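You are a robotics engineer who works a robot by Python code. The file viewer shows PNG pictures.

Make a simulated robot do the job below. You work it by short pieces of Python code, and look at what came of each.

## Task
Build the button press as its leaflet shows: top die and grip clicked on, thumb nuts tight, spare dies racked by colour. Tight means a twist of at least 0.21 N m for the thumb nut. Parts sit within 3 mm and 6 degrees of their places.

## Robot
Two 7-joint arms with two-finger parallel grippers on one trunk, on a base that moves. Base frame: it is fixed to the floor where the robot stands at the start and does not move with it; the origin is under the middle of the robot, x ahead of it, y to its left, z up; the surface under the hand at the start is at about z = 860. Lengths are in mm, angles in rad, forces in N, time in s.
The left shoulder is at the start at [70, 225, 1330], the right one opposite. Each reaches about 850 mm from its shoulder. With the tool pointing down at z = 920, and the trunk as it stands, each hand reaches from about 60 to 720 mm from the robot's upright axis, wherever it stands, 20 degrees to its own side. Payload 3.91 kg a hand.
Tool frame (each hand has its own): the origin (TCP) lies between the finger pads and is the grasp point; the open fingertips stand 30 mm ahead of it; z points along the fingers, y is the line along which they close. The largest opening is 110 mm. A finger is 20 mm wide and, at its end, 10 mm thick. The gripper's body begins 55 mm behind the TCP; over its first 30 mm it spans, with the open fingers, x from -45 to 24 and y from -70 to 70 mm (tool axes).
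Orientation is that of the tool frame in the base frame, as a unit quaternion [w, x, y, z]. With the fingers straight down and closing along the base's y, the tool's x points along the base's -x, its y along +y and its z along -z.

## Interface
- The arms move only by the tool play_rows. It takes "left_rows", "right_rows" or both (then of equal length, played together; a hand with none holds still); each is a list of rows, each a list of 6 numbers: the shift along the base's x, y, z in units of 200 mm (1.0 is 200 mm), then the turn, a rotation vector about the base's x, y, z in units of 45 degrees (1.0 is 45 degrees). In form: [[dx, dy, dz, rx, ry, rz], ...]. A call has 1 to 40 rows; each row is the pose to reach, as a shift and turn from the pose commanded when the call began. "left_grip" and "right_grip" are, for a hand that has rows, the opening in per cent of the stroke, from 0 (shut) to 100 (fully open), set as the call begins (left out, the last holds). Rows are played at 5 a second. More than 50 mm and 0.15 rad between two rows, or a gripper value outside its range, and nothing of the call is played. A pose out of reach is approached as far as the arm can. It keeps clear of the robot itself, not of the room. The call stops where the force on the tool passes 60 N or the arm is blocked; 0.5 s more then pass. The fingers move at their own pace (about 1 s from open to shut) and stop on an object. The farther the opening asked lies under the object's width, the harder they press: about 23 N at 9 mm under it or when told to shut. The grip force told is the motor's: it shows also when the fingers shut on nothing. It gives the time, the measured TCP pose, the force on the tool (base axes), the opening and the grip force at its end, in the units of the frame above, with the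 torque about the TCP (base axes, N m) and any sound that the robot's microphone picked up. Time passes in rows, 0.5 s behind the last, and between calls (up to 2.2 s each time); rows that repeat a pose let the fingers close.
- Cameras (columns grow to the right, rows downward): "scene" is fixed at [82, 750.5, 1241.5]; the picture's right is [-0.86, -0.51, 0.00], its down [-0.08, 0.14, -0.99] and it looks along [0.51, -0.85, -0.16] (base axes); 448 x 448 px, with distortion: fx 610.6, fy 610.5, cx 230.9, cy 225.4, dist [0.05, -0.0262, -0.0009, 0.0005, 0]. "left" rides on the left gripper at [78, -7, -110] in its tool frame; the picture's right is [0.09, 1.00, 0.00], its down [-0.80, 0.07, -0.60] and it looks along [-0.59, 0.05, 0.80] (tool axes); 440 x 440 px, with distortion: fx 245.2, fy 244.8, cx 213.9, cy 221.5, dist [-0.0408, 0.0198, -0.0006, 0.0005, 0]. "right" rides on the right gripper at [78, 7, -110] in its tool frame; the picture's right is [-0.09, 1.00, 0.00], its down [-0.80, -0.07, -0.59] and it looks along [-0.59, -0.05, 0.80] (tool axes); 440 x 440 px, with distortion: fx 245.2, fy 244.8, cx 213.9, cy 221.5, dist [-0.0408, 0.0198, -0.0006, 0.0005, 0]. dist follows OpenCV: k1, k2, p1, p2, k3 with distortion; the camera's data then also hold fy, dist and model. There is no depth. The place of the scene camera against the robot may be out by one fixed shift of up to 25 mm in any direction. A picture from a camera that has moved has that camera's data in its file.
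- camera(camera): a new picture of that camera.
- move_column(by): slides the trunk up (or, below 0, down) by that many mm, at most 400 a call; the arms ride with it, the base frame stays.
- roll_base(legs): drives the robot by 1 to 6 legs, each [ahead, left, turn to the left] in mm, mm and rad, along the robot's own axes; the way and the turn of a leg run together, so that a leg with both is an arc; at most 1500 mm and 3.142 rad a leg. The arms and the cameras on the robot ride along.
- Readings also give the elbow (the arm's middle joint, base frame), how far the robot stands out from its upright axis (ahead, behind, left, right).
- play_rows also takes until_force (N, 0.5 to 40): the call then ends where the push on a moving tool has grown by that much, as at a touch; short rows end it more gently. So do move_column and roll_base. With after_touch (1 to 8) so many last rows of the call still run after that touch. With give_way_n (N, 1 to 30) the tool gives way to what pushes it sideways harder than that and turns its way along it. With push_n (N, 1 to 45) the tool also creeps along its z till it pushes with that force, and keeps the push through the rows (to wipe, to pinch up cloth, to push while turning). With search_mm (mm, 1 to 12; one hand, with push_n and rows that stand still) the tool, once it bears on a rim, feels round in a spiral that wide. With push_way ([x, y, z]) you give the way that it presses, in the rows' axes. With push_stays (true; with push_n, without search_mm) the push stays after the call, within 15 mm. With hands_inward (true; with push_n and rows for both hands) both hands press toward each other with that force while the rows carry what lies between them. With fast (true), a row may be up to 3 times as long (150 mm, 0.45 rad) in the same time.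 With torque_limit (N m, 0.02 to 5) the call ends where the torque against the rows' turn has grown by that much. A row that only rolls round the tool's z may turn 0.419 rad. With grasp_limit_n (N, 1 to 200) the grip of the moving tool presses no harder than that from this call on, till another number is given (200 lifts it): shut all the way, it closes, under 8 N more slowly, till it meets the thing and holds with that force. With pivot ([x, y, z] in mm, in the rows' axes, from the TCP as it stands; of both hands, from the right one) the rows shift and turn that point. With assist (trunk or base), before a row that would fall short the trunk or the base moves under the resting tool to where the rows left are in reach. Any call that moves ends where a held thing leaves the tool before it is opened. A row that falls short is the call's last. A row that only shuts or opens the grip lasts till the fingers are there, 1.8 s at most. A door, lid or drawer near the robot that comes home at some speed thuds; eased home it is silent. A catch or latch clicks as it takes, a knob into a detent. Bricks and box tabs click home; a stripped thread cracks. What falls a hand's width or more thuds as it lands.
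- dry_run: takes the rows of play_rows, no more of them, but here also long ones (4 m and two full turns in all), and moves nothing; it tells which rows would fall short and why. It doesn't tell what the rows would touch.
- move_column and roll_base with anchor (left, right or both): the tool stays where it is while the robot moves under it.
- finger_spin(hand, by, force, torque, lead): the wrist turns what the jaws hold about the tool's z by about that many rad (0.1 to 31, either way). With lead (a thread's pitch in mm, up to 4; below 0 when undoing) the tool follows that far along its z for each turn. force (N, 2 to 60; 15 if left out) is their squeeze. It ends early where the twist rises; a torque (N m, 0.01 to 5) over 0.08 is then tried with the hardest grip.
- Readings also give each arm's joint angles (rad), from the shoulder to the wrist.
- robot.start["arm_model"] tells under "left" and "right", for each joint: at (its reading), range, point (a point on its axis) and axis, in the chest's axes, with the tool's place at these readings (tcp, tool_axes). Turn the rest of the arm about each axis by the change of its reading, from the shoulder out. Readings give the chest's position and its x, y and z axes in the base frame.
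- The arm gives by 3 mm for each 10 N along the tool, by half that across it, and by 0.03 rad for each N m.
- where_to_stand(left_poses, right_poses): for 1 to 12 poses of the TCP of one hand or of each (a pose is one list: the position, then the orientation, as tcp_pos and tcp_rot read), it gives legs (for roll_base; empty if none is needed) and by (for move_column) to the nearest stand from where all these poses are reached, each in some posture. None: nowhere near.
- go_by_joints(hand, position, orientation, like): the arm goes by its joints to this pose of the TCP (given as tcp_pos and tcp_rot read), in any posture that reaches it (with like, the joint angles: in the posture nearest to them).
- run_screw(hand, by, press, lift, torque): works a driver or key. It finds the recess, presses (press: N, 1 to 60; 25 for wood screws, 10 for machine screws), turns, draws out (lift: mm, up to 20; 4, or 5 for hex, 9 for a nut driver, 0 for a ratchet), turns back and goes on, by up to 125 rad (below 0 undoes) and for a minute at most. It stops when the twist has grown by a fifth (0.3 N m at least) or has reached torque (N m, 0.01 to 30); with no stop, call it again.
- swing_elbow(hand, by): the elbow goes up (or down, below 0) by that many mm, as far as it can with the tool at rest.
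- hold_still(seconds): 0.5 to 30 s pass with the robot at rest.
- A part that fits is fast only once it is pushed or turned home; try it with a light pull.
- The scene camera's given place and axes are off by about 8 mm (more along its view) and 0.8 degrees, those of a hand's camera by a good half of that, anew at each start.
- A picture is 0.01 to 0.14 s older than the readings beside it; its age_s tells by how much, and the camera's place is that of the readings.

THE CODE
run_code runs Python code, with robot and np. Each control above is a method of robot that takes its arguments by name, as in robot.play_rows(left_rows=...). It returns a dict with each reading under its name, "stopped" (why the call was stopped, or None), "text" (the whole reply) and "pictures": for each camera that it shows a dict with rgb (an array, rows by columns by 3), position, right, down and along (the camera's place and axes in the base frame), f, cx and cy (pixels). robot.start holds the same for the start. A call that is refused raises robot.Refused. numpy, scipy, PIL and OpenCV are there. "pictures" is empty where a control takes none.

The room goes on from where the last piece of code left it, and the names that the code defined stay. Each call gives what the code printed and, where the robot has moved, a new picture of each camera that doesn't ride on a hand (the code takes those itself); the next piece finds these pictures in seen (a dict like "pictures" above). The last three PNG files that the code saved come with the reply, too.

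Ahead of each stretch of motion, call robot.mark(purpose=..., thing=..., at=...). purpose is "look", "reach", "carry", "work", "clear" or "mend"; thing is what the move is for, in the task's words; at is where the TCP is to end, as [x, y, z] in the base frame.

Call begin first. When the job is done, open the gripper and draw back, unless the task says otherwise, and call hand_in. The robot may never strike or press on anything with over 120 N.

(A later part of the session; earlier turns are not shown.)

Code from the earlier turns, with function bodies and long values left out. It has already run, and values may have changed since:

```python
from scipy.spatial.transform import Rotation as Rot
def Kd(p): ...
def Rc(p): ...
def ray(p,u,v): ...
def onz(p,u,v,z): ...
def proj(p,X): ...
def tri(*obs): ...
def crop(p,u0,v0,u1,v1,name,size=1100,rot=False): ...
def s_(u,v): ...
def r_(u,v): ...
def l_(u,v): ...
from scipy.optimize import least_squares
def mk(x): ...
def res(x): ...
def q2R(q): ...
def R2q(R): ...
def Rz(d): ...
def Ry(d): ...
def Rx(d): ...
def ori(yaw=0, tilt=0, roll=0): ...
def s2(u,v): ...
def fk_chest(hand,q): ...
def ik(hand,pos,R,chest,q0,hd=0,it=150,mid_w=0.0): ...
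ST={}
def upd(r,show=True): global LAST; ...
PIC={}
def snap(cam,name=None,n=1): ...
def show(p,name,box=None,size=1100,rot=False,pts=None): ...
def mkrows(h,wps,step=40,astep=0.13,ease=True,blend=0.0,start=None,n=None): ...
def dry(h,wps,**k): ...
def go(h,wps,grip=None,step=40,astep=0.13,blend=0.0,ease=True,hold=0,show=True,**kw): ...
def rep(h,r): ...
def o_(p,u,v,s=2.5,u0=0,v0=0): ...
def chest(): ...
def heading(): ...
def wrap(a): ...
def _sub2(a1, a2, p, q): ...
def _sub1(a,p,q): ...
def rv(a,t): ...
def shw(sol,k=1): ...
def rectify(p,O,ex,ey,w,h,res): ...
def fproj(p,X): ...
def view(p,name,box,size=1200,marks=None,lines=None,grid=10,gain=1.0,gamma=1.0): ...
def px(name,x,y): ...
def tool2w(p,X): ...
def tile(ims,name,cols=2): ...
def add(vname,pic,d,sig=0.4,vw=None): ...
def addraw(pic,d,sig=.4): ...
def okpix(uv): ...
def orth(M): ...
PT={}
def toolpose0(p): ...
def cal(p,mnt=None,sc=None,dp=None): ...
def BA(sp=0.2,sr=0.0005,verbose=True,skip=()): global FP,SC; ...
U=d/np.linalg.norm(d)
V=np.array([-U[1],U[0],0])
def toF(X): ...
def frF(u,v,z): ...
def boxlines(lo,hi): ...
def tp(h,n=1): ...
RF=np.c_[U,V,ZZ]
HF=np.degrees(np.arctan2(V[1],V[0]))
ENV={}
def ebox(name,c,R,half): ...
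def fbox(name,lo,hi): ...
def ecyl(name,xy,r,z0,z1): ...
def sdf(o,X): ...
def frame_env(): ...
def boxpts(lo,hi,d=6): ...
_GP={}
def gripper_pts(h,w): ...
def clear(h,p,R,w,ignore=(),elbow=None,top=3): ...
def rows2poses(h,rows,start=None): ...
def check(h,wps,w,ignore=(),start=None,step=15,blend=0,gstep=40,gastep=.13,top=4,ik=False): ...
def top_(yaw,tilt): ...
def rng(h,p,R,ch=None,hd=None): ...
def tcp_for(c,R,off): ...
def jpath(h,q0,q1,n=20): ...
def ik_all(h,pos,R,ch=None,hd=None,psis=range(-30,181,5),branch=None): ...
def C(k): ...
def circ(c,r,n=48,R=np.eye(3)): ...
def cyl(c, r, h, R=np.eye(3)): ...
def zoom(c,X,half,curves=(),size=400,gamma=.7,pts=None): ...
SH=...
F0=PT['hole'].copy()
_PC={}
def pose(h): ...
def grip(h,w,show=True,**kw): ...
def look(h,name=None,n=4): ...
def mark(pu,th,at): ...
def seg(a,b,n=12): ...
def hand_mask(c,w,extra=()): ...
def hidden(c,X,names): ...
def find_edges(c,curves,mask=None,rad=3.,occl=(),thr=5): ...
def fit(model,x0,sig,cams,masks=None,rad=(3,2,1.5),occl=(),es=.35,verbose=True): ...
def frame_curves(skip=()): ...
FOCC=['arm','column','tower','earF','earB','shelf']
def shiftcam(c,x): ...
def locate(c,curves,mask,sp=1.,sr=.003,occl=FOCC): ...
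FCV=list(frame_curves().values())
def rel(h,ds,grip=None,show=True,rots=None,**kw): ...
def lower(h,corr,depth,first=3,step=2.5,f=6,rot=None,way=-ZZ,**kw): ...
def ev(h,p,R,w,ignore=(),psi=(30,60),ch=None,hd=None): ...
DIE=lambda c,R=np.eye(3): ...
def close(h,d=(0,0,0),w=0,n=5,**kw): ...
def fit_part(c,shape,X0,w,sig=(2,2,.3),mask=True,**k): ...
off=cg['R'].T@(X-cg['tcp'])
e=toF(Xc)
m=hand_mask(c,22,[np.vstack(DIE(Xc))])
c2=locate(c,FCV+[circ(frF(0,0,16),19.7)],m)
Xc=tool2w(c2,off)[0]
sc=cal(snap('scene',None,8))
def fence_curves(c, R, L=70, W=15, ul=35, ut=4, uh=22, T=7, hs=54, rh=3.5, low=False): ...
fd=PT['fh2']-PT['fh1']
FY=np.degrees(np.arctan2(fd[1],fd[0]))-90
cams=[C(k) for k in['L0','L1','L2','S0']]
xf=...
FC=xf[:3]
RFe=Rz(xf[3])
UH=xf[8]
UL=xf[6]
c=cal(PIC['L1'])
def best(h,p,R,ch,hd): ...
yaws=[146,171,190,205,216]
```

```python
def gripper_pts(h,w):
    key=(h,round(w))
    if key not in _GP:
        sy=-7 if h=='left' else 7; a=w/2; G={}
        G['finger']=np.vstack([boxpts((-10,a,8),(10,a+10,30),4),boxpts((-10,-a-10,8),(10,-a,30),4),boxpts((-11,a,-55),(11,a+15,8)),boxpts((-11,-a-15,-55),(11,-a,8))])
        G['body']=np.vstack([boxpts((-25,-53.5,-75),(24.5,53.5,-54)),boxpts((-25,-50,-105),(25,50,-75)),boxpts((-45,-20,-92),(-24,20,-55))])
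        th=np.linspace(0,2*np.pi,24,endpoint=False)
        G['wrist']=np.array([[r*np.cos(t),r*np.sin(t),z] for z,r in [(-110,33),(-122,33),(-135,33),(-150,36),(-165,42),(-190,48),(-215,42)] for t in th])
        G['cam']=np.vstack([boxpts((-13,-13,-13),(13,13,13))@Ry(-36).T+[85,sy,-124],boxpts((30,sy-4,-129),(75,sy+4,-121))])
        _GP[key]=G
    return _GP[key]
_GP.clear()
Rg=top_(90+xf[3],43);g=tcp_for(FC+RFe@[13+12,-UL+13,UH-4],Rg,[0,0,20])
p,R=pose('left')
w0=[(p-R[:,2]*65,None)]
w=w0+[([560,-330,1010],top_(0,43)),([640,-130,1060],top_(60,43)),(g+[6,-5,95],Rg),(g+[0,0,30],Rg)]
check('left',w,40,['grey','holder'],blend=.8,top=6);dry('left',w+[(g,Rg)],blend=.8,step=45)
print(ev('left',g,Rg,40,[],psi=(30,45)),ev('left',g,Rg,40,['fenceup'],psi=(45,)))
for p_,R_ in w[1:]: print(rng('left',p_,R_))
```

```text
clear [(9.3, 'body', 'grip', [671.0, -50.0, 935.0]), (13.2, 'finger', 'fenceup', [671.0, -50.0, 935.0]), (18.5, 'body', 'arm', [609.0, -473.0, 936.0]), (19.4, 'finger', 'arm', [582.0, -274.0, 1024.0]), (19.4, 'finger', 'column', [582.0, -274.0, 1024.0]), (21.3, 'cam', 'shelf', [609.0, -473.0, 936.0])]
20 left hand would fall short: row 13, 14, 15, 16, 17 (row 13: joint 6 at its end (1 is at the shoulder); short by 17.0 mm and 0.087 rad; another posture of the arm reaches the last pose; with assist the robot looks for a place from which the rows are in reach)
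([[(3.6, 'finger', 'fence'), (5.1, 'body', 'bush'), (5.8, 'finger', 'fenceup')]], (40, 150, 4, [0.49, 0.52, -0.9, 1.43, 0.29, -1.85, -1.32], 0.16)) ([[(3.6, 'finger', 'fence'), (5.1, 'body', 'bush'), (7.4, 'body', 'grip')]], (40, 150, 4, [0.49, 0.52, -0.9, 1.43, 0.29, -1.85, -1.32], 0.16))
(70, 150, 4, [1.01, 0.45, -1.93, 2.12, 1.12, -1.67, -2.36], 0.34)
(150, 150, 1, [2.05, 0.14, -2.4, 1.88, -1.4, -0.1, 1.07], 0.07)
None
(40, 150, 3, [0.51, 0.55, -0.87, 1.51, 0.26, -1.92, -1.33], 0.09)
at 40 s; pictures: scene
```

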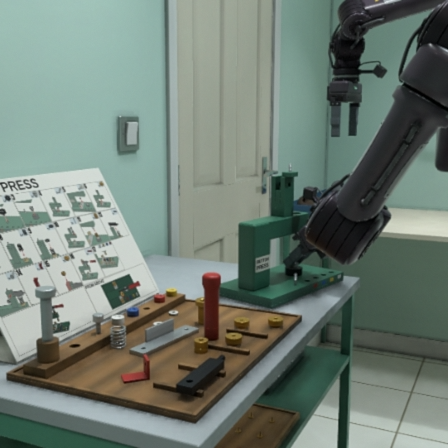

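```python
def psis(h,p,R,ch=None,hd=None,mm=.04):
    return [x[0] for x in ik_all(h,p,R,ch,hd,range(-20,151,10),'A') if x[2]>mm]
ch=chest()
for dz in [0,60,110]:
    for hgt,t in [(0,43),(30,43),(60,43),(100,43),(60,30),(100,25)]:
        print(dz,hgt,t,psis('left',g+[0,0,hgt],top_(90+xf[3],t),ch+[0,0,dz]))
for w in [w0+[([560,-330,1010],top_(-10,30)),([650,-150,1030],top_(40,20)),(g+[12,-5,85],top_(86,25)),(g+[3,0,30],top_(86,38)),(g,Rg)]]:
    check('left',w,40,['grey','holder'],blend=.6,top=6);dry('left',w,blend=.6,step=45)
```

```text
0 0 43 [40, 50, 60, 150]
0 30 43 [40, 50, 150]
0 60 43 []
0 100 43 []
0 60 30 [30, 40, 140, 150]
0 100 25 [130, 140]
60 0 43 [140, 150]
60 30 43 [50, 150]
60 60 43 [40, 50, 60, 150]
60 100 43 [40, 50, 150]
60 60 30 [20, 30, 40, 50, 130, 140, 150]
60 100 25 [20, 30, 40, 130, 140]
110 0 43 [-20, -10, 0, 100, 110, 120, 130, 140, 150]
110 30 43 [130, 140, 150]
110 60 43 [140, 150]
110 100 43 [40, 50, 60, 150]
110 60 30 [120, 130, 140, 150]
110 100 25 [20, 30, 40, 120, 130, 140, 150]
clear [(3.6, 'finger', 'fence', [671.0, -50.0, 905.0]), (4.6, 'finger', 'fenceup', [672.0, -50.0, 917.0]), (5.1, 'body', 'bush', [671.0, -50.0, 905.0]), (8.7, 'body', 'grip', [672.0, -50.0, 917.0]), (18.7, 'body', 'arm', [609.0, -473.0, 936.0]), (19.2, 'finger', 'arm', [592.0, -266.0, 1017.0])]
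22 every row is in reach
at 40 s; pictures: scene
```

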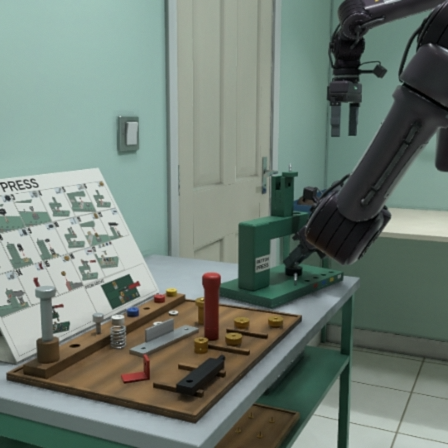

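```python
def check_held(h,wps,pts_tool,start,ignore=(),blend=0,gstep=40,gastep=.13,top=3):
    rows=mkrows(h,wps,gstep,gastep,False,blend,start); rows=mkrows(h,wps,gstep,gastep,False,blend,start,n=len(rows)*4); best={}
    for p,R in rows2poses(h,rows,start)[1:]:
        X=p+pts_tool@R.T
        for n,o in ENV.items():
            if n in ignore: continue
            d=round(float(sdf(o,X).min()),1)
            if n not in best or d<best[n][0]: best[n]=(d,n,p.round().tolist())
    print('held',sorted(best.values())[:top])
def dry2(h,wps,step=90,astep=.3):
    rows=mkrows(h,wps,step,astep,False);assert len(rows)<=40,len(rows);r=robot.dry_run(**{h+'_rows':rows});print(len(rows),r['text'])
win=w0+[([560,-330,1010],top_(-10,30)),([650,-150,1030],top_(40,20)),(g+[12,-5,85],top_(86,25)),(g+[3,0,30],top_(86,38)),(g,Rg)]
fpts=(np.vstack([boxpts((-15,-70,-7),(15,70,0)),boxpts((11,-34,0),(15,34,22))])@RFe.T+FC+RFe@[12,0,0]-g)@Rg
Rp=top_(HF,43);pl=tcp_for(frF(-62,-21,7+UH-4),Rp,[0,0,20])
wout=[(g+[2,0,40],Rg),(g+[15,25,80],top_(80,38)),([690,-30,1030],top_(45,38)),([600,-170,1040],top_(10,43)),([505,-300,1000],top_(-15,43)),(pl-V*105+[0,0,40],Rp),(pl+[0,0,28],Rp)]
dry2('left',win+wout)
check('left',wout,4,['fence','fenceup'],start=(g,Rg),blend=.6,top=5);check_held('left',wout,fpts,(g,Rg),['fence','fenceup','tray'],blend=.6,top=5)
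```

```text
19 every row is in reach
clear [(8.0, 'body', 'grip', [672.0, -50.0, 917.0]), (15.5, 'cam', 'shelf', [606.0, -413.0, 947.0]), (16.1, 'finger', 'st1', [581.0, -409.0, 950.0]), (17.3, 'body', 'bush', [672.0, -50.0, 917.0]), (22.0, 'finger', 'arm', [606.0, -413.0, 947.0])]
held [(2.1, 'st2', [606.0, -413.0, 947.0]), (2.2, 'st1', [606.0, -413.0, 947.0]), (10.4, 'spring', [673.0, -50.0, 932.0]), (11.7, 'column', [527.0, -270.0, 1009.0]), (12.8, 'arm', [527.0, -270.0, 1009.0])]
at 40 s; pictures: scene
```

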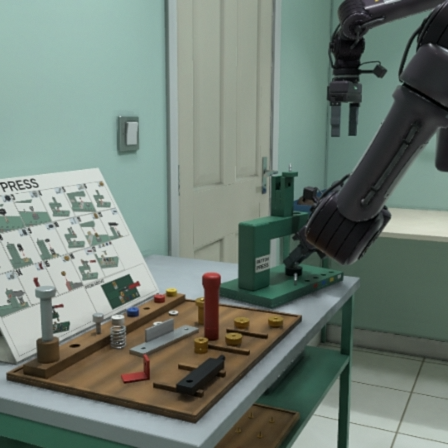

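```python
mark('clear','grey die',win[0][0]);grip('left',40,show=False)
go('left',w0,step=35,show=False)
c=look('left','L10',6);c2=locate(c,FCV[:4]+FCV[5:],hand_mask(c,40))
Xd=fit_part(c2,lambda x:[circ(x,10.8)],frF(0,0,27),40,sig=(1,1,1));print('grey die at',toF(Xd))
view(c2,'a.png',(60,60,380,290),900,lines=[fproj(c2,l) for l in FCV+[circ(frF(0,0,16),19.7)]+DIE(frF(0,0,27))],grid=20,gamma=.7)
mark('reach','fence',g)
go('left',win[1:-1],blend=.6,step=45);print('err',pose('left')[0]-win[-2][0],ST['left_elbow'])
c=look('left','L11',6);fc=fence_curves(FC,RFe,*xf[4:9])
c2=locate(c,fc,hand_mask(c,40),occl=['fenceup'])
view(c2,'b.png',(0,0,440,290),1300,lines=[fproj(c2,l) for l in fc],grid=20,gamma=.8)
print(clear('left',c2['tcp'],c2['R'],40,elbow=np.array(ST['left_elbow'])))
```

```text
fit n 159 med 0.22 x [ 0.171 -0.055 -0.867  0.001 -0.004  0.008] sd [0.13  0.128 0.139 0.001 0.001 0.002]
fit n 49 med 0.1 x [ 629.704 -477.959  913.035] sd [0.667 0.215 1.444]
grey die at [-1.32014725 -0.78143019 32.9217353 ]
t=47.0 stop=None left p=[674.70061985 -51.68048379 932.69312545] z=[ 0.04   0.617 -0.786] x=[0.05  0.785 0.618] F=[-0.4, 0.6, 0.6] M=[-0.02, -0.01, 0.03] w=39.8 gf=0.1 q=[0.55, 0.55, -0.96, 1.49, 0.66, -1.92, -1.64]
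  >> left joints allow a turn about the tool's z of: [2.443, -0.698]
err [ 0.70142892 -1.21556189 -2.37885025] [374.2, 25.7, 1113.7]
fit n 71 med 0.39 x [ 2.164 -0.663  1.465  0.     0.001 -0.001] sd [0.26  0.319 0.771 0.003 0.003 0.003]
[(10.0, 'finger', 'fenceup'), (15.0, 'body', 'grip'), (31.7, 'finger', 'fence')]
at 47 s; pictures: scene, a.png, b.png
```

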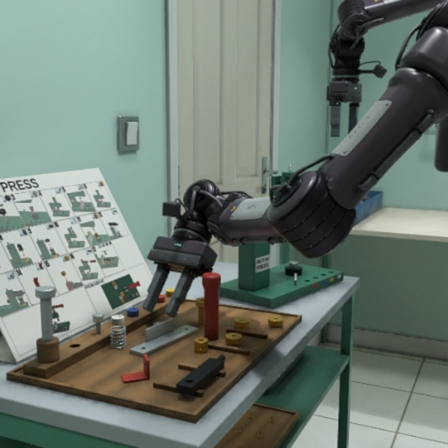

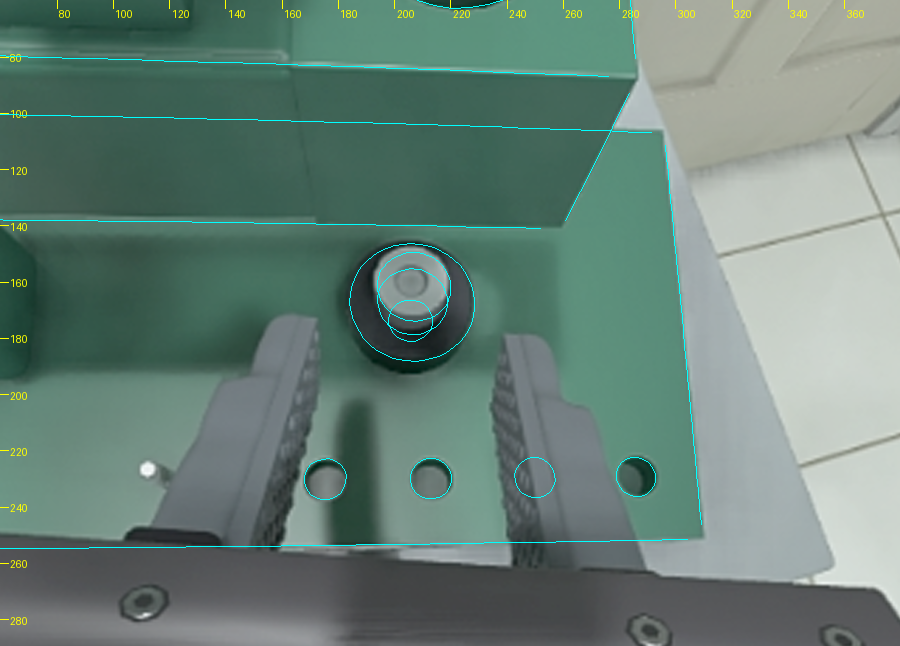

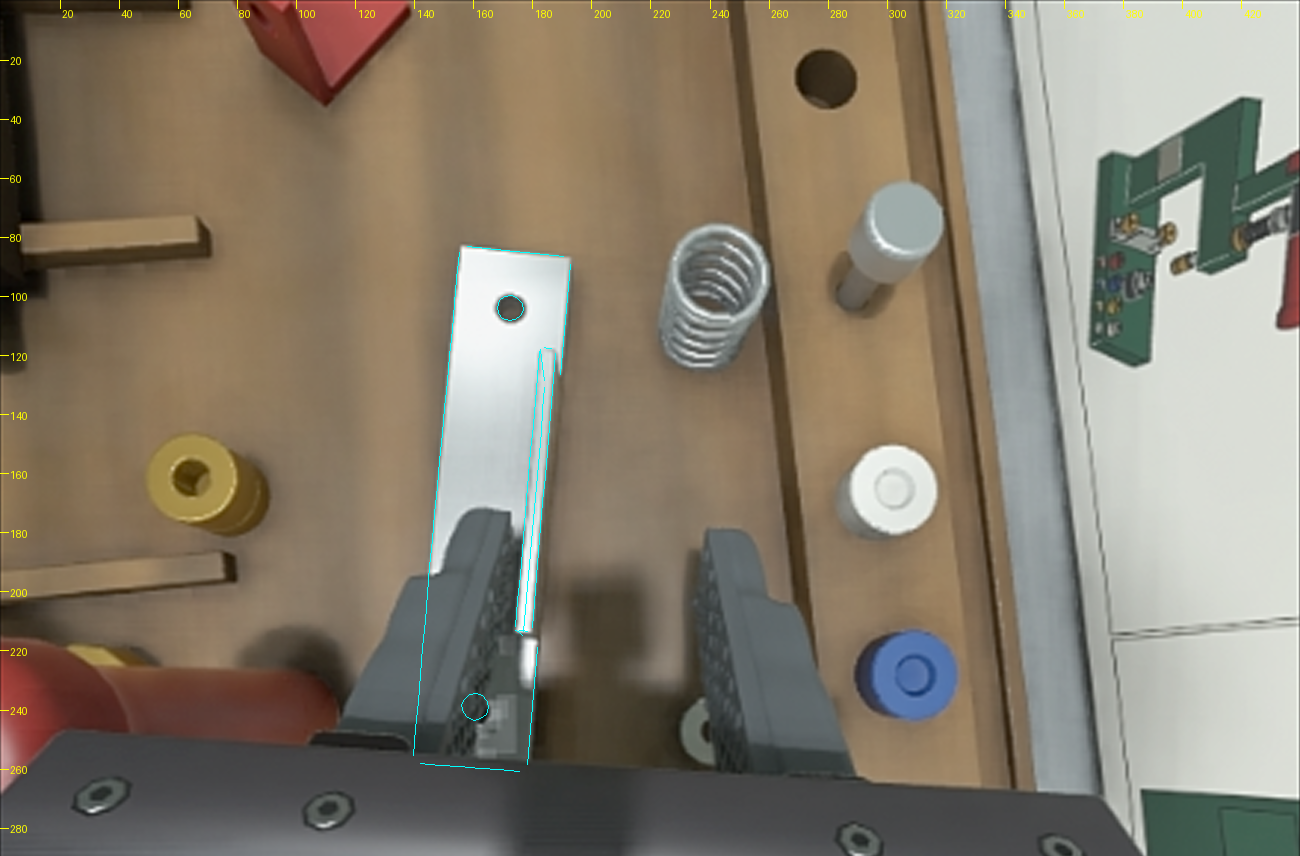

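```python
sc=cal(snap('scene',None,10))
tile([zoom(sc,frF(0,0,15),35,DIE(frF(0,0,27))+cyl(frF(0,0,16),19.7,16),600,gamma=.6),zoom(sc,frF(0,0,15),35,[],600,gamma=.6)],'a.png')
def goc(h,c2,wps,**k):
    """go with the start pose taken from a located picture"""
    _PC[(h,ST['t'])]=(c2['tcp'].copy(),c2['R'].copy()); return go(h,wps,**k)
goc('left',c2,[(g+[0,0,1],Rg)],step=14)
c=look('left',None,4);c2=locate(c,fc,hand_mask(c,40),occl=['fenceup']);print('err',c2['tcp']-g,clear('left',c2['tcp'],c2['R'],40,elbow=np.array(ST['left_elbow']),top=4))
view(c2,'b.png',(0,0,440,290),1000,lines=[fproj(c2,l) for l in fc],grid=20,gamma=.8)
```

```text
t=48.1 stop=None left p=[668.29538374 -48.31013471 905.44068208] z=[ 0.049  0.679 -0.733] x=[0.057 0.731 0.68 ] F=[0.3, -1.0, 0.0] M=[0.01, 0.02, -0.04] w=39.8 gf=0.0 q=[0.56, 0.54, -1.06, 1.42, 0.64, -1.88, -1.56]
  >> left joints allow a turn about the tool's z of: [2.793, -0.698]
fit n 87 med 0.32 x [1.985 0.07  1.565 0.    0.001 0.002] sd [0.13  0.252 0.618 0.003 0.003 0.002]
err [-0.35396886  1.9883338   1.78043595] [(5.4, 'finger', 'fence'), (6.3, 'finger', 'fenceup'), (7.1, 'body', 'bush'), (7.1, 'body', 'grip')]
at 48 s; pictures: scene, a.png, b.png
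```

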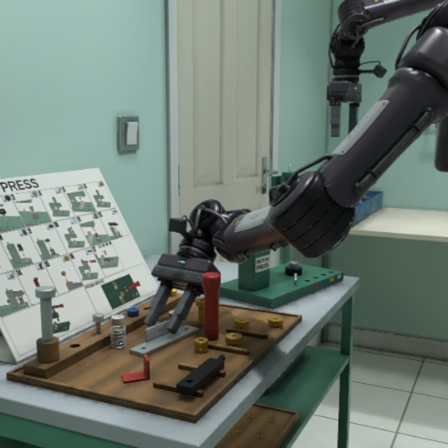

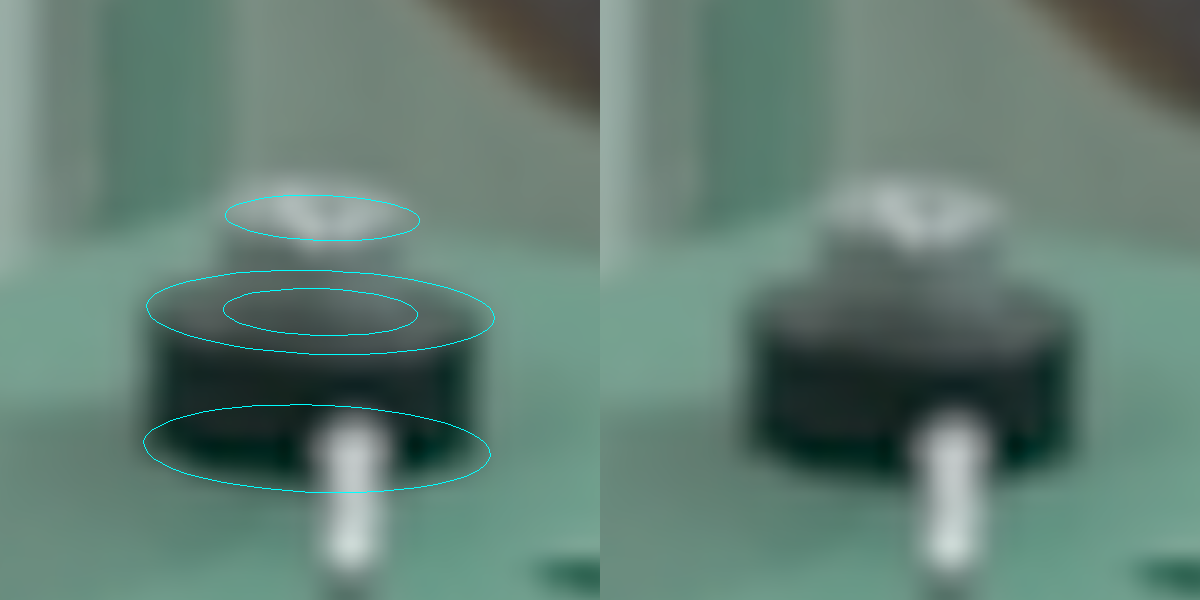

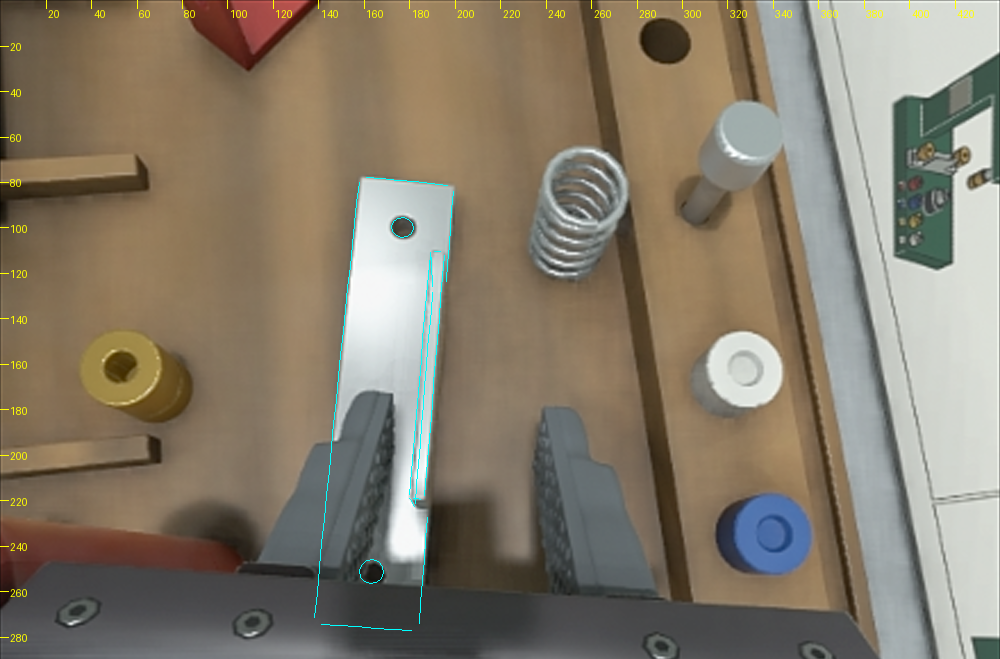

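```python
close('left',[0,0,-1.5],n=5)
cg=look('left','g_fence',6)
def fmodel(x,c0,R0): return fence_curves(c0+x[:3],Rot.from_rotvec(x[3:]).as_matrix()@R0,*xf[4:9])
c0=FC+RFe@[12,0,0]+(cg['tcp']-c2['tcp']+[0,0,1.5]);m=hand_mask(cg,4)
x=fit(lambda x:fmodel(x,c0,RFe),np.zeros(6),[3,3,2,.01,.01,.05],[cg],[m],rad=(5,3,1.5))
fo=cg['R'].T@(c0+x[:3]-cg['tcp']);fR=cg['R'].T@Rot.from_rotvec(x[3:]).as_matrix()@RFe;print(fo,fR.round(3))
view(cg,'b.png',(100,50,320,290),900,lines=[fproj(cg,l) for l in fmodel(x,c0,RFe)],grid=20,gamma=.8)
```

```text
t=49.5 stop=None left p=[667.69809439 -47.76582253 904.67821832] z=[ 0.054  0.676 -0.735] x=[0.056 0.733 0.678] F=[-2.1, 0.7, 4.0] M=[-0.17, 0.13, -0.09] w=3.6 gf=22.7 q=[0.55, 0.54, -1.06, 1.42, 0.64, -1.87, -1.56]
  >> left joints allow a turn about the tool's z of: [2.793, -0.698]
fit n 61 med 0.3 x [-0.059 -0.211  0.681  0.    -0.002 -0.003] sd [0.167 0.772 1.151 0.007 0.008 0.004]
[  2.31560448 -12.70973949  45.52415827] [[ 0.001  0.735  0.678]
 [ 1.    -0.001 -0.001]
 [ 0.     0.678 -0.735]]
at 49 s; pictures: scene, b.png
```

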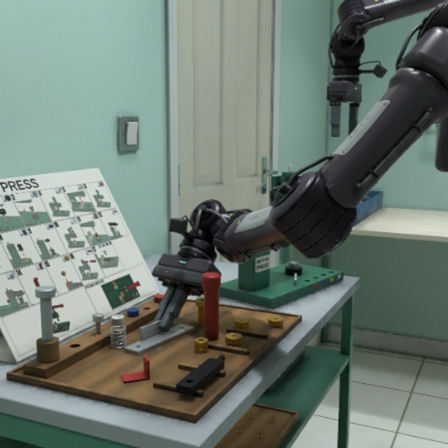

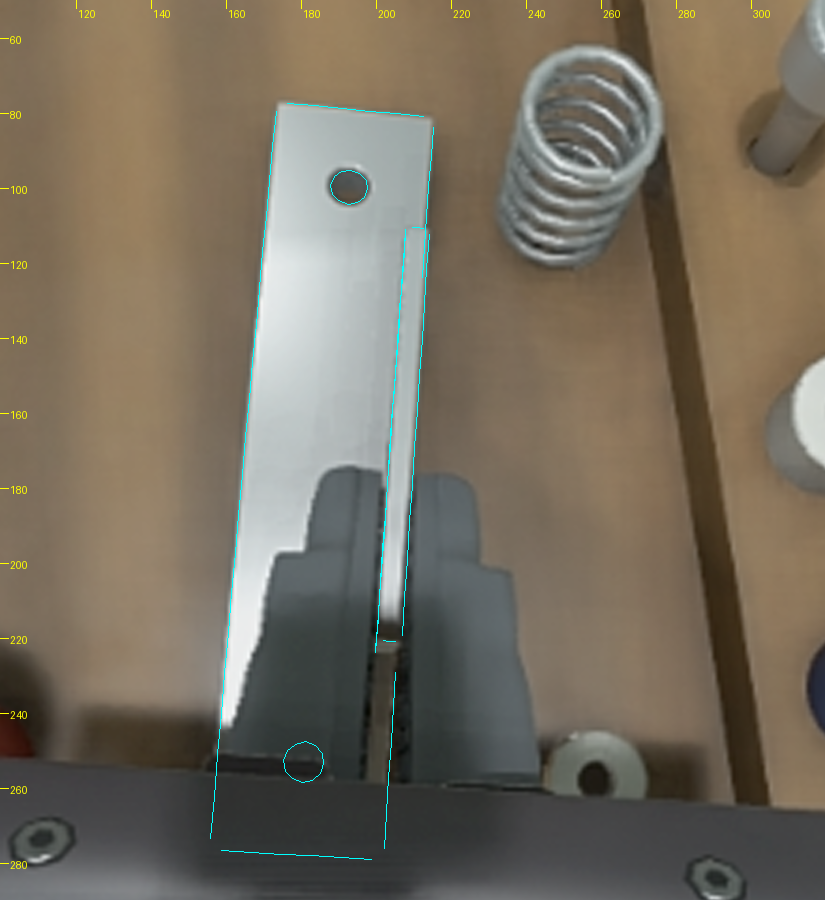

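```python
ENV.pop('fence');ENV.pop('fenceup')
Rp=RF@fR.T;pl=frF(-75,0,7)-Rp@fo
fpts=np.vstack([boxpts((-15,-70,-7),(15,70,0)),boxpts((11,-34,0),(15,34,22))])@fR.T+fo
p,R=pose('left')
wout=[(p+[2,0,38],R),(p+[14,22,78],top_(80,38)),([690,-30,1030],top_(45,38)),([595,-170,1040],top_(10,43)),([495,-300,1005],top_(-12,43)),(pl-V*112+[0,0,42],Rp)]
check_held('left',wout,fpts,None,['tray'],blend=.6);check('left',wout,4,blend=.6);dry('left',wout,blend=.6)
mark('carry','fence',pl)
go('left',wout,blend=.6)
c=look('left','L12',6)
c0=tool2w(c,fo)[0];R0_=c['R']@fR
x=fit(lambda x:fmodel(x,c0,R0_),np.zeros(6),[1,1,1,.03,.03,.03],[c],[hand_mask(c,4)],rad=(3,1.5))
fcs=fmodel(x,c0,R0_)
c2=locate(c,FCV,hand_mask(c,4,[tool2w(c,fpts)]))
view(c2,'a.png',(0,0,440,290),1400,lines=[fproj(c2,l) for l in FCV+[circ(frF(-75,54,26),3)]]+[fproj(c,l) for l in fcs],grid=20,gamma=.7)
```

```text
held [(13.0, 'spring', [671.0, -45.0, 941.0]), (16.1, 'st1', [497.0, -395.0, 961.0]), (21.2, 'grip', [658.0, -78.0, 1033.0])]
clear [(4.5, 'body', 'grip', [668.0, -48.0, 917.0]), (17.4, 'body', 'bush', [668.0, -48.0, 917.0]), (22.2, 'finger', 'tray', [668.0, -48.0, 917.0]), (43.2, 'finger', 'grip', [671.0, -45.0, 941.0])]
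20 every row is in reach
t=53.9 stop=None left p=[ 497.6952067  -396.76558951  960.02940086] z=[ 0.671 -0.104 -0.734] x=[ 0.725 -0.119  0.679] F=[0.3, 0.3, -1.1] M=[-0.03, 0.05, 0.04] w=3.6 gf=22.8 q=[0.87, 0.38, -1.83, 2.08, 0.06, -1.58, -1.5]
  >> left joints allow a turn about the tool's z of: [2.443, -5.411]
fit n 65 med 0.26 x [-0.303  0.026 -0.007 -0.006 -0.005  0.006] sd [0.514 0.149 0.758 0.009 0.007 0.004]
fit n 185 med 0.17 x [ 0.305  0.826 -1.039  0.    -0.     0.003] sd [0.204 0.328 0.666 0.002 0.002 0.001]
at 54 s; pictures: scene, a.png
```

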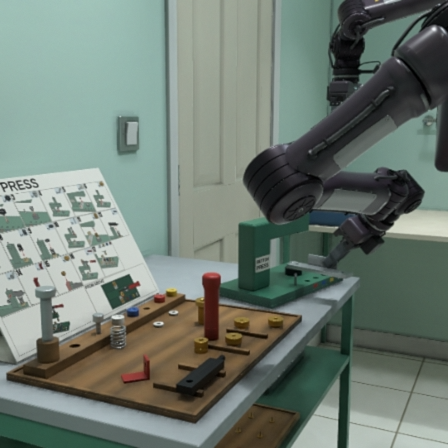

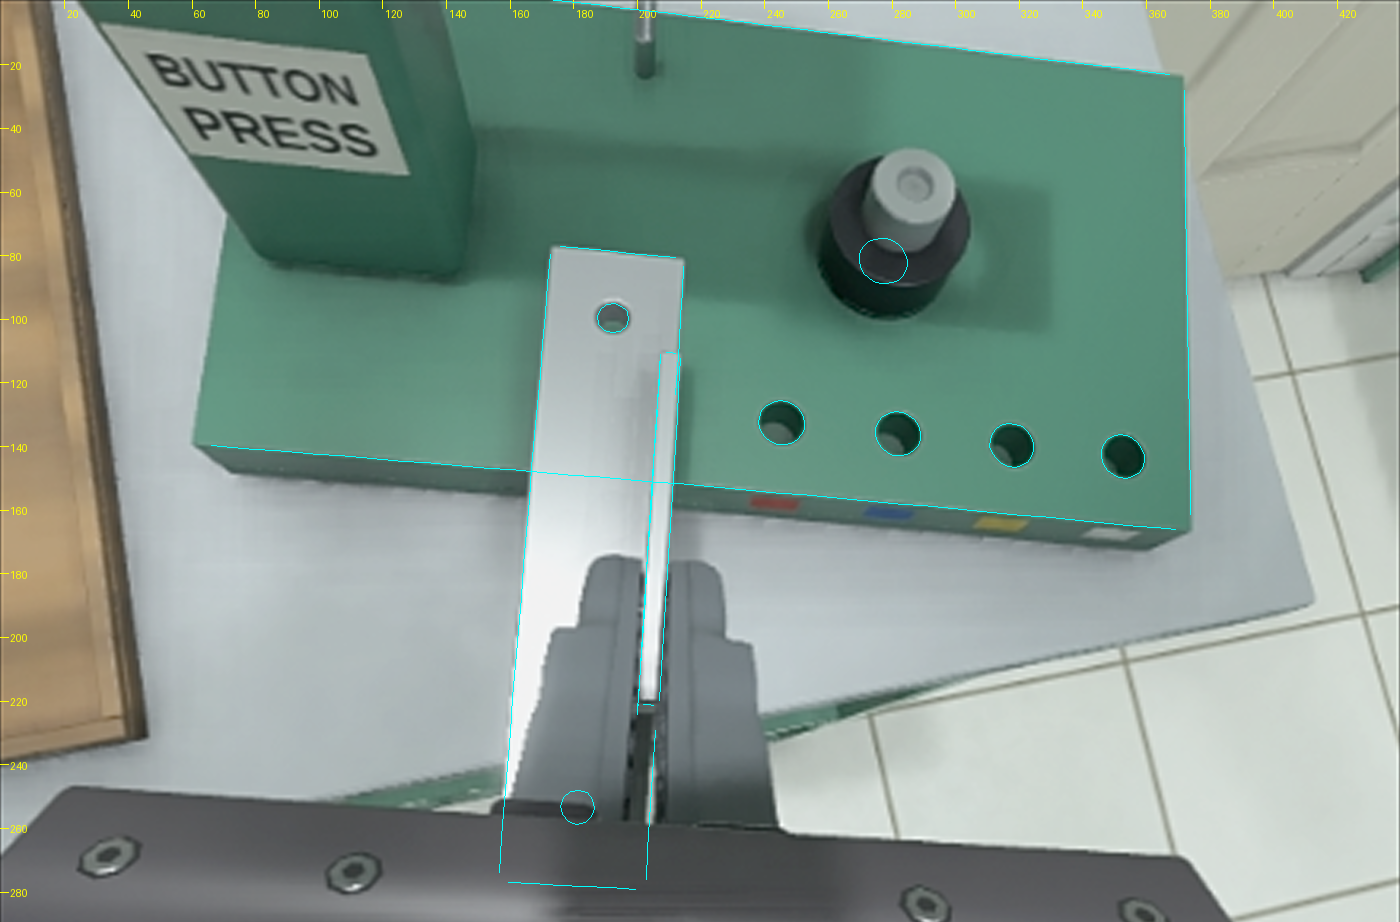

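```python
PIC['L12']['mask']=hand_mask(c,4,[tool2w(c,fpts)])
fo=c['R'].T@(c0+x[:3]-c['tcp']);print(fo)
goc('left',c2,[(pl+[0,0,33],Rp)],step=35)
c=look('left','L13',6)
view(c,'a.png',(0,0,440,290),1600,lines=[fproj(c,l) for l in FCV+[circ(frF(-75,-54,26),3),circ(frF(-52,-18.5,256),3)]+fence_curves(tool2w(c,fo)[0],c['R']@fR,*xf[4:9])],grid=20,gamma=.7)
view(PIC['L8'],'b.png',(60,60,180,260),900,gamma=.7)
```

```text
[  2.08790405 -12.68718275  45.32352544]
t=55.3 stop=None left p=[ 610.92955727 -410.9432673   953.25844539] z=[ 0.671 -0.108 -0.734] x=[ 0.725 -0.115  0.68 ] F=[-0.5, -1.1, -0.5] M=[-0.01, 0.02, -0.01] w=3.6 gf=23.4 q=[0.69, 0.34, -1.46, 1.82, 0.04, -1.36, -1.83]
  >> left joints allow a turn about the tool's z of: [3.316, -3.491]
at 55 s; pictures: scene, a.png, b.png
```

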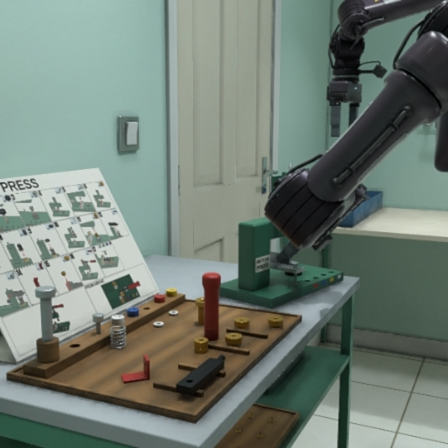

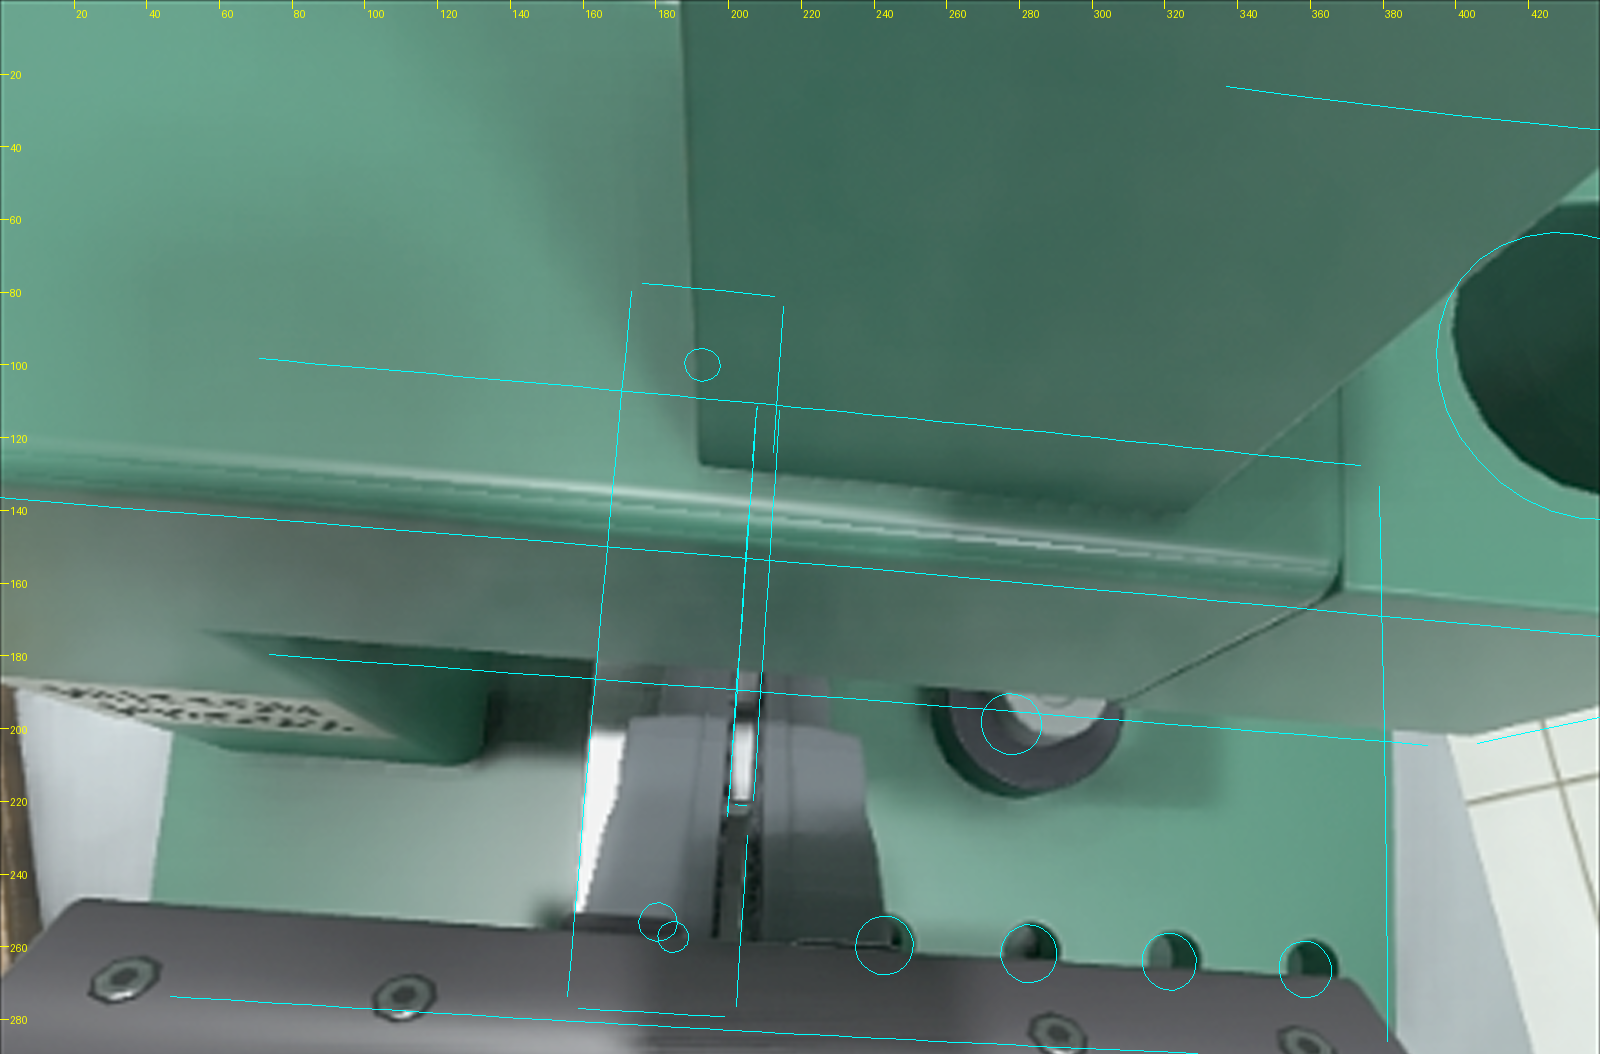

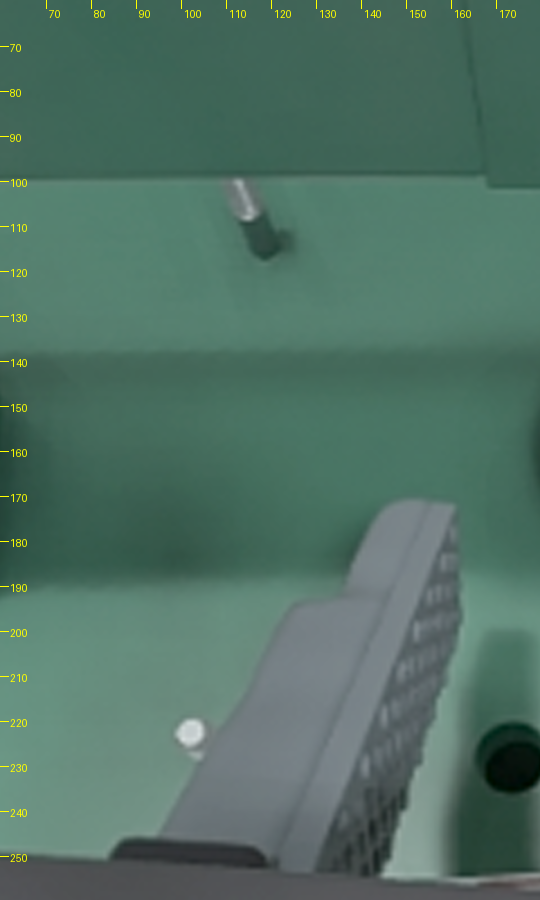

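```python
G0=dict(x=F0[0],y=F0[1],z=F0[2],yaw=HF,uR=95,uL=-190,hw=75,r0=-28,rp=34,rv=-54,rh=6.7,su=-75,sh=26,aw=22,hu=24,hl=-24,at=142,hb=102,ab=104,rb=12.4,t0=-71,t1=-34,tw=18)
GS=dict(x=1,y=1,z=1,yaw=.3,uR=1,uL=1,hw=1,r0=1,rp=.3,rv=1,rh=.5,su=1,sh=1,aw=1,hu=1,hl=1,at=1,hb=1,ab=1,rb=.5,t0=2,t1=2,tw=1)
def fcurves(G,studs=True):
    R=Rz(G['yaw']-90);O_=np.array([G['x'],G['y'],G['z']]);f=lambda u,v,z:O_+R@np.array([u,v,z],float)
    D={'h%d'%i:circ(f(G['r0']+G['rp']*i,G['rv'],0),G['rh'],20) for i in range(4)}
    D['bore']=circ(f(0,0,G['at']),G['rb'],32)
    if studs: D['st1']=circ(f(G['su'],-54,G['sh']),2.9,10);D['st2']=circ(f(G['su'],54,G['sh']),2.9,10)
    g=type('G',(),G)
    for n,a,b,k in [('eF',(-185,-g.hw,0),(90,-g.hw,0),40),('eB',(-185,g.hw,0),(90,g.hw,0),40),('eR',(g.uR,-70,0),(g.uR,70,0),22),('eL',(g.uL,-70,0),(g.uL,70,0),22),
      ('hTF',(-22,-g.aw,g.at),(22,-g.aw,g.at),12),('hTB',(-22,g.aw,g.at),(22,g.aw,g.at),10),('hLF',(-22,-g.aw,g.hb),(22,-g.aw,g.hb),12),('aLF',(-122,-g.aw,g.ab),(-27,-g.aw,g.ab),20),
      ('hTR',(g.hu,-20,g.at),(g.hu,20,g.at),10),('hV',(g.hu,-g.aw,105),(g.hu,-g.aw,139),10),('tV0',(g.t0,-g.tw,146),(g.t0,-g.tw,222),16),('tV1',(g.t1,-g.tw,146),(g.t1,-g.tw,222),16),('tB',(-68,-g.tw,g.at),(-38,-g.tw,g.at),8)]:
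        D[n]=seg(f(*a),f(*b),k)
    return D
def xform(curves,c,x):
    Ri=Rot.from_rotvec(x[3:]).as_matrix(); return [(cv_-c['tcp']-x[:3])@Ri+c['tcp'] for cv_ in curves]
def locate(c,curves,mask,sp=1.2,sr=.003,occl=FOCC,rad=(5,3,1.5),x0=None,verbose=True):
    x=fit(lambda x:xform(curves,c,x),np.zeros(6) if x0 is None else x0,[sp]*3+[sr]*3,[c],[mask],occl=occl,rad=rad,verbose=verbose); return shiftcam(c,x)
PIC['L13']['mask']=hand_mask(c,4,[tool2w(c,fpts)])
for k,w_,ex_ in [('L7',40,lambda c:[np.vstack(SH['holder'](tool2w(c,[0,0,20])[0]))]),('L8',54,lambda c:[]),('L9',22,lambda c:[np.vstack(DIE(tool2w(c,off)[0]))]),('L10',40,lambda c:[]),('R0',110,lambda c:[]),('R1',110,lambda c:[]),('R2',110,lambda c:[])]:
    cc=cal(PIC[k]);PIC[k]['mask']=hand_mask(cc,w_,ex_(cc))
KS=['L7','L8','L9','L10','L12','L13','R0','R1','R2'];FO2=FOCC+['holder','grey']
CAM={k:locate(cal(PIC[k]),list(fcurves(G0).values()),PIC[k]['mask'],occl=FO2,rad=(8,4,2) if k=='L13' else (4,2)) for k in KS}
keys=list(G0);xg=np.array([G0[k] for k in keys]);sg=np.array([GS[k] for k in keys]);G=dict(G0)
base={k:cal(PIC[k]) for k in KS}
xp={k:np.r_[CAM[k]['tcp']-base[k]['tcp'],Rot.from_matrix(CAM[k]['R']@base[k]['R'].T).as_rotvec()] for k in KS}
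y=np.r_[xg,np.concatenate([xp[k] for k in KS])];y0=np.r_[xg,np.zeros(6*len(KS))];sy_=np.r_[sg,np.tile([1,1,1,.002,.002,.002],len(KS))]
for r_ in (3,1.5):
    G=dict(zip(keys,y));cv0=list(fcurves(G).values())
    E={k:find_edges(shiftcam(base[k],y[len(keys)+6*i:][:6]),cv0,PIC[k]['mask'],r_,FO2) for i,k in enumerate(KS)}
    offs=np.cumsum([0]+[len(q) for q in cv0]);EI={k:(np.array([offs[a]+b for a,b,_,_ in e]),np.array([q[2] for q in e]),np.array([q[3] for q in e])) for k,e in E.items()}
    def res(y):
        Xa=np.vstack(list(fcurves(dict(zip(keys,y))).values()));o=[]
        for i,k in enumerate(KS):
            idx,uv,nn=EI[k];cc=shiftcam(base[k],y[len(keys)+6*i:][:6]);d=np.linalg.norm(Xa[idx]-cc['position'],axis=1)
            o.append(((fproj(cc,Xa[idx])-uv)*nn).sum(1)/np.hypot(.3,.15*245/d))
        return np.concatenate(o+[(y-y0)/sy_*2])
    ft=least_squares(res,y,x_scale=sy_,loss='cauchy',f_scale=2.,max_nfev=20);y=ft.x
G=dict(zip(keys,y));print({k:round(float(v),2) for k,v in G.items()})
for i,k in enumerate(KS): print(k,len(E[k]),y[len(keys)+6*i:][:6].round(4));CAM[k]=shiftcam(base[k],y[len(keys)+6*i:][:6])
cv0=list(fcurves(G).values())
view(CAM['L13'],'a.png',(0,0,440,290),1500,lines=[fproj(CAM['L13'],l) for l in cv0],grid=20,gamma=.7)
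view(CAM['L8'],'b.png',(60,60,380,290),1200,lines=[fproj(CAM['L8'],l) for l in cv0+[circ(frF(G['su'],s_*54,0),3) for s_ in(1,-1)]],grid=20,gamma=.7)
```

```text
fit n 57 med 0.16 x [-0.801  1.346 -0.024  0.002  0.     0.004] sd [0.169 0.147 0.119 0.001 0.002 0.002]
fit n 118 med 0.17 x [ 0.223  0.11  -1.78   0.001 -0.001  0.003] sd [0.183 0.152 0.248 0.001 0.002 0.002]
fit n 71 med 0.17 x [-0.799  0.422  0.143  0.004 -0.     0.001] sd [0.213 0.113 0.11  0.001 0.002 0.002]
fit n 176 med 0.25 x [ 0.216  0.064 -0.891  0.    -0.004  0.005] sd [0.118 0.121 0.132 0.001 0.001 0.002]
fit n 170 med 0.17 x [ 0.367  0.781 -1.466 -0.001 -0.001  0.003] sd [0.185 0.331 0.306 0.002 0.002 0.001]
fit n 80 med 0.25 x [-1.105 -0.639 -2.505  0.003 -0.002  0.004] sd [0.106 0.199 0.226 0.001 0.002 0.001]
fit n 288 med 0.35 x [-0.84  -0.253  0.623 -0.001 -0.004  0.001] sd [1.099 0.713 0.61  0.002 0.003 0.002]
fit n 291 med 0.2 x [ 0.11   0.19   0.074 -0.001  0.001  0.002] sd [0.371 0.41  0.542 0.001 0.001 0.001]
fit n 258 med 0.34 x [ 0.219  0.185 -0.504  0.003  0.001  0.001] sd [0.52  0.709 0.615 0.002 0.001 0.002]
{'x': 629.94, 'y': -479.53, 'z': 881.63, 'yaw': -9.13, 'uR': 94.88, 'uL': -189.91, 'hw': 75.02, 'r0': -28.09, 'rp': 34.06, 'rv': -53.77, 'rh': 6.36, 'su': -74.75, 'sh': 25.47, 'aw': 21.67, 'hu': 23.66, 'hl': -24.0, 'at': 141.19, 'hb': 101.94, 'ab': 103.81, 'rb': 12.2, 't0': -69.62, 't1': -34.02, 'tw': 17.13}
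L7 59 [-0.2777  0.7149  0.1577 -0.0002  0.     -0.    ]
L8 121 [ 0.4375  0.1503 -0.6534 -0.0001  0.001   0.0001]
L9 84 [-0.4833 -0.1091  0.083   0.0004 -0.0001 -0.0005]
L10 173 [ 0.8902 -0.0473 -0.9395 -0.0016 -0.0003 -0.0016]
L12 171 [ 0.3002  0.7607 -0.0983 -0.0004 -0.0016  0.0016]
L13 93 [-0.9964 -0.5776 -1.5403  0.0012  0.0005 -0.0001]
R0 287 [ 0.0373 -0.5578  1.1528 -0.     -0.002   0.0004]
R1 301 [ 0.5844 -0.1229  0.6963  0.0002  0.0037  0.0009]
R2 258 [-0.1718  0.1798 -0.1522  0.0034  0.0015 -0.0005]
at 55 s; pictures: a.png, b.png
```

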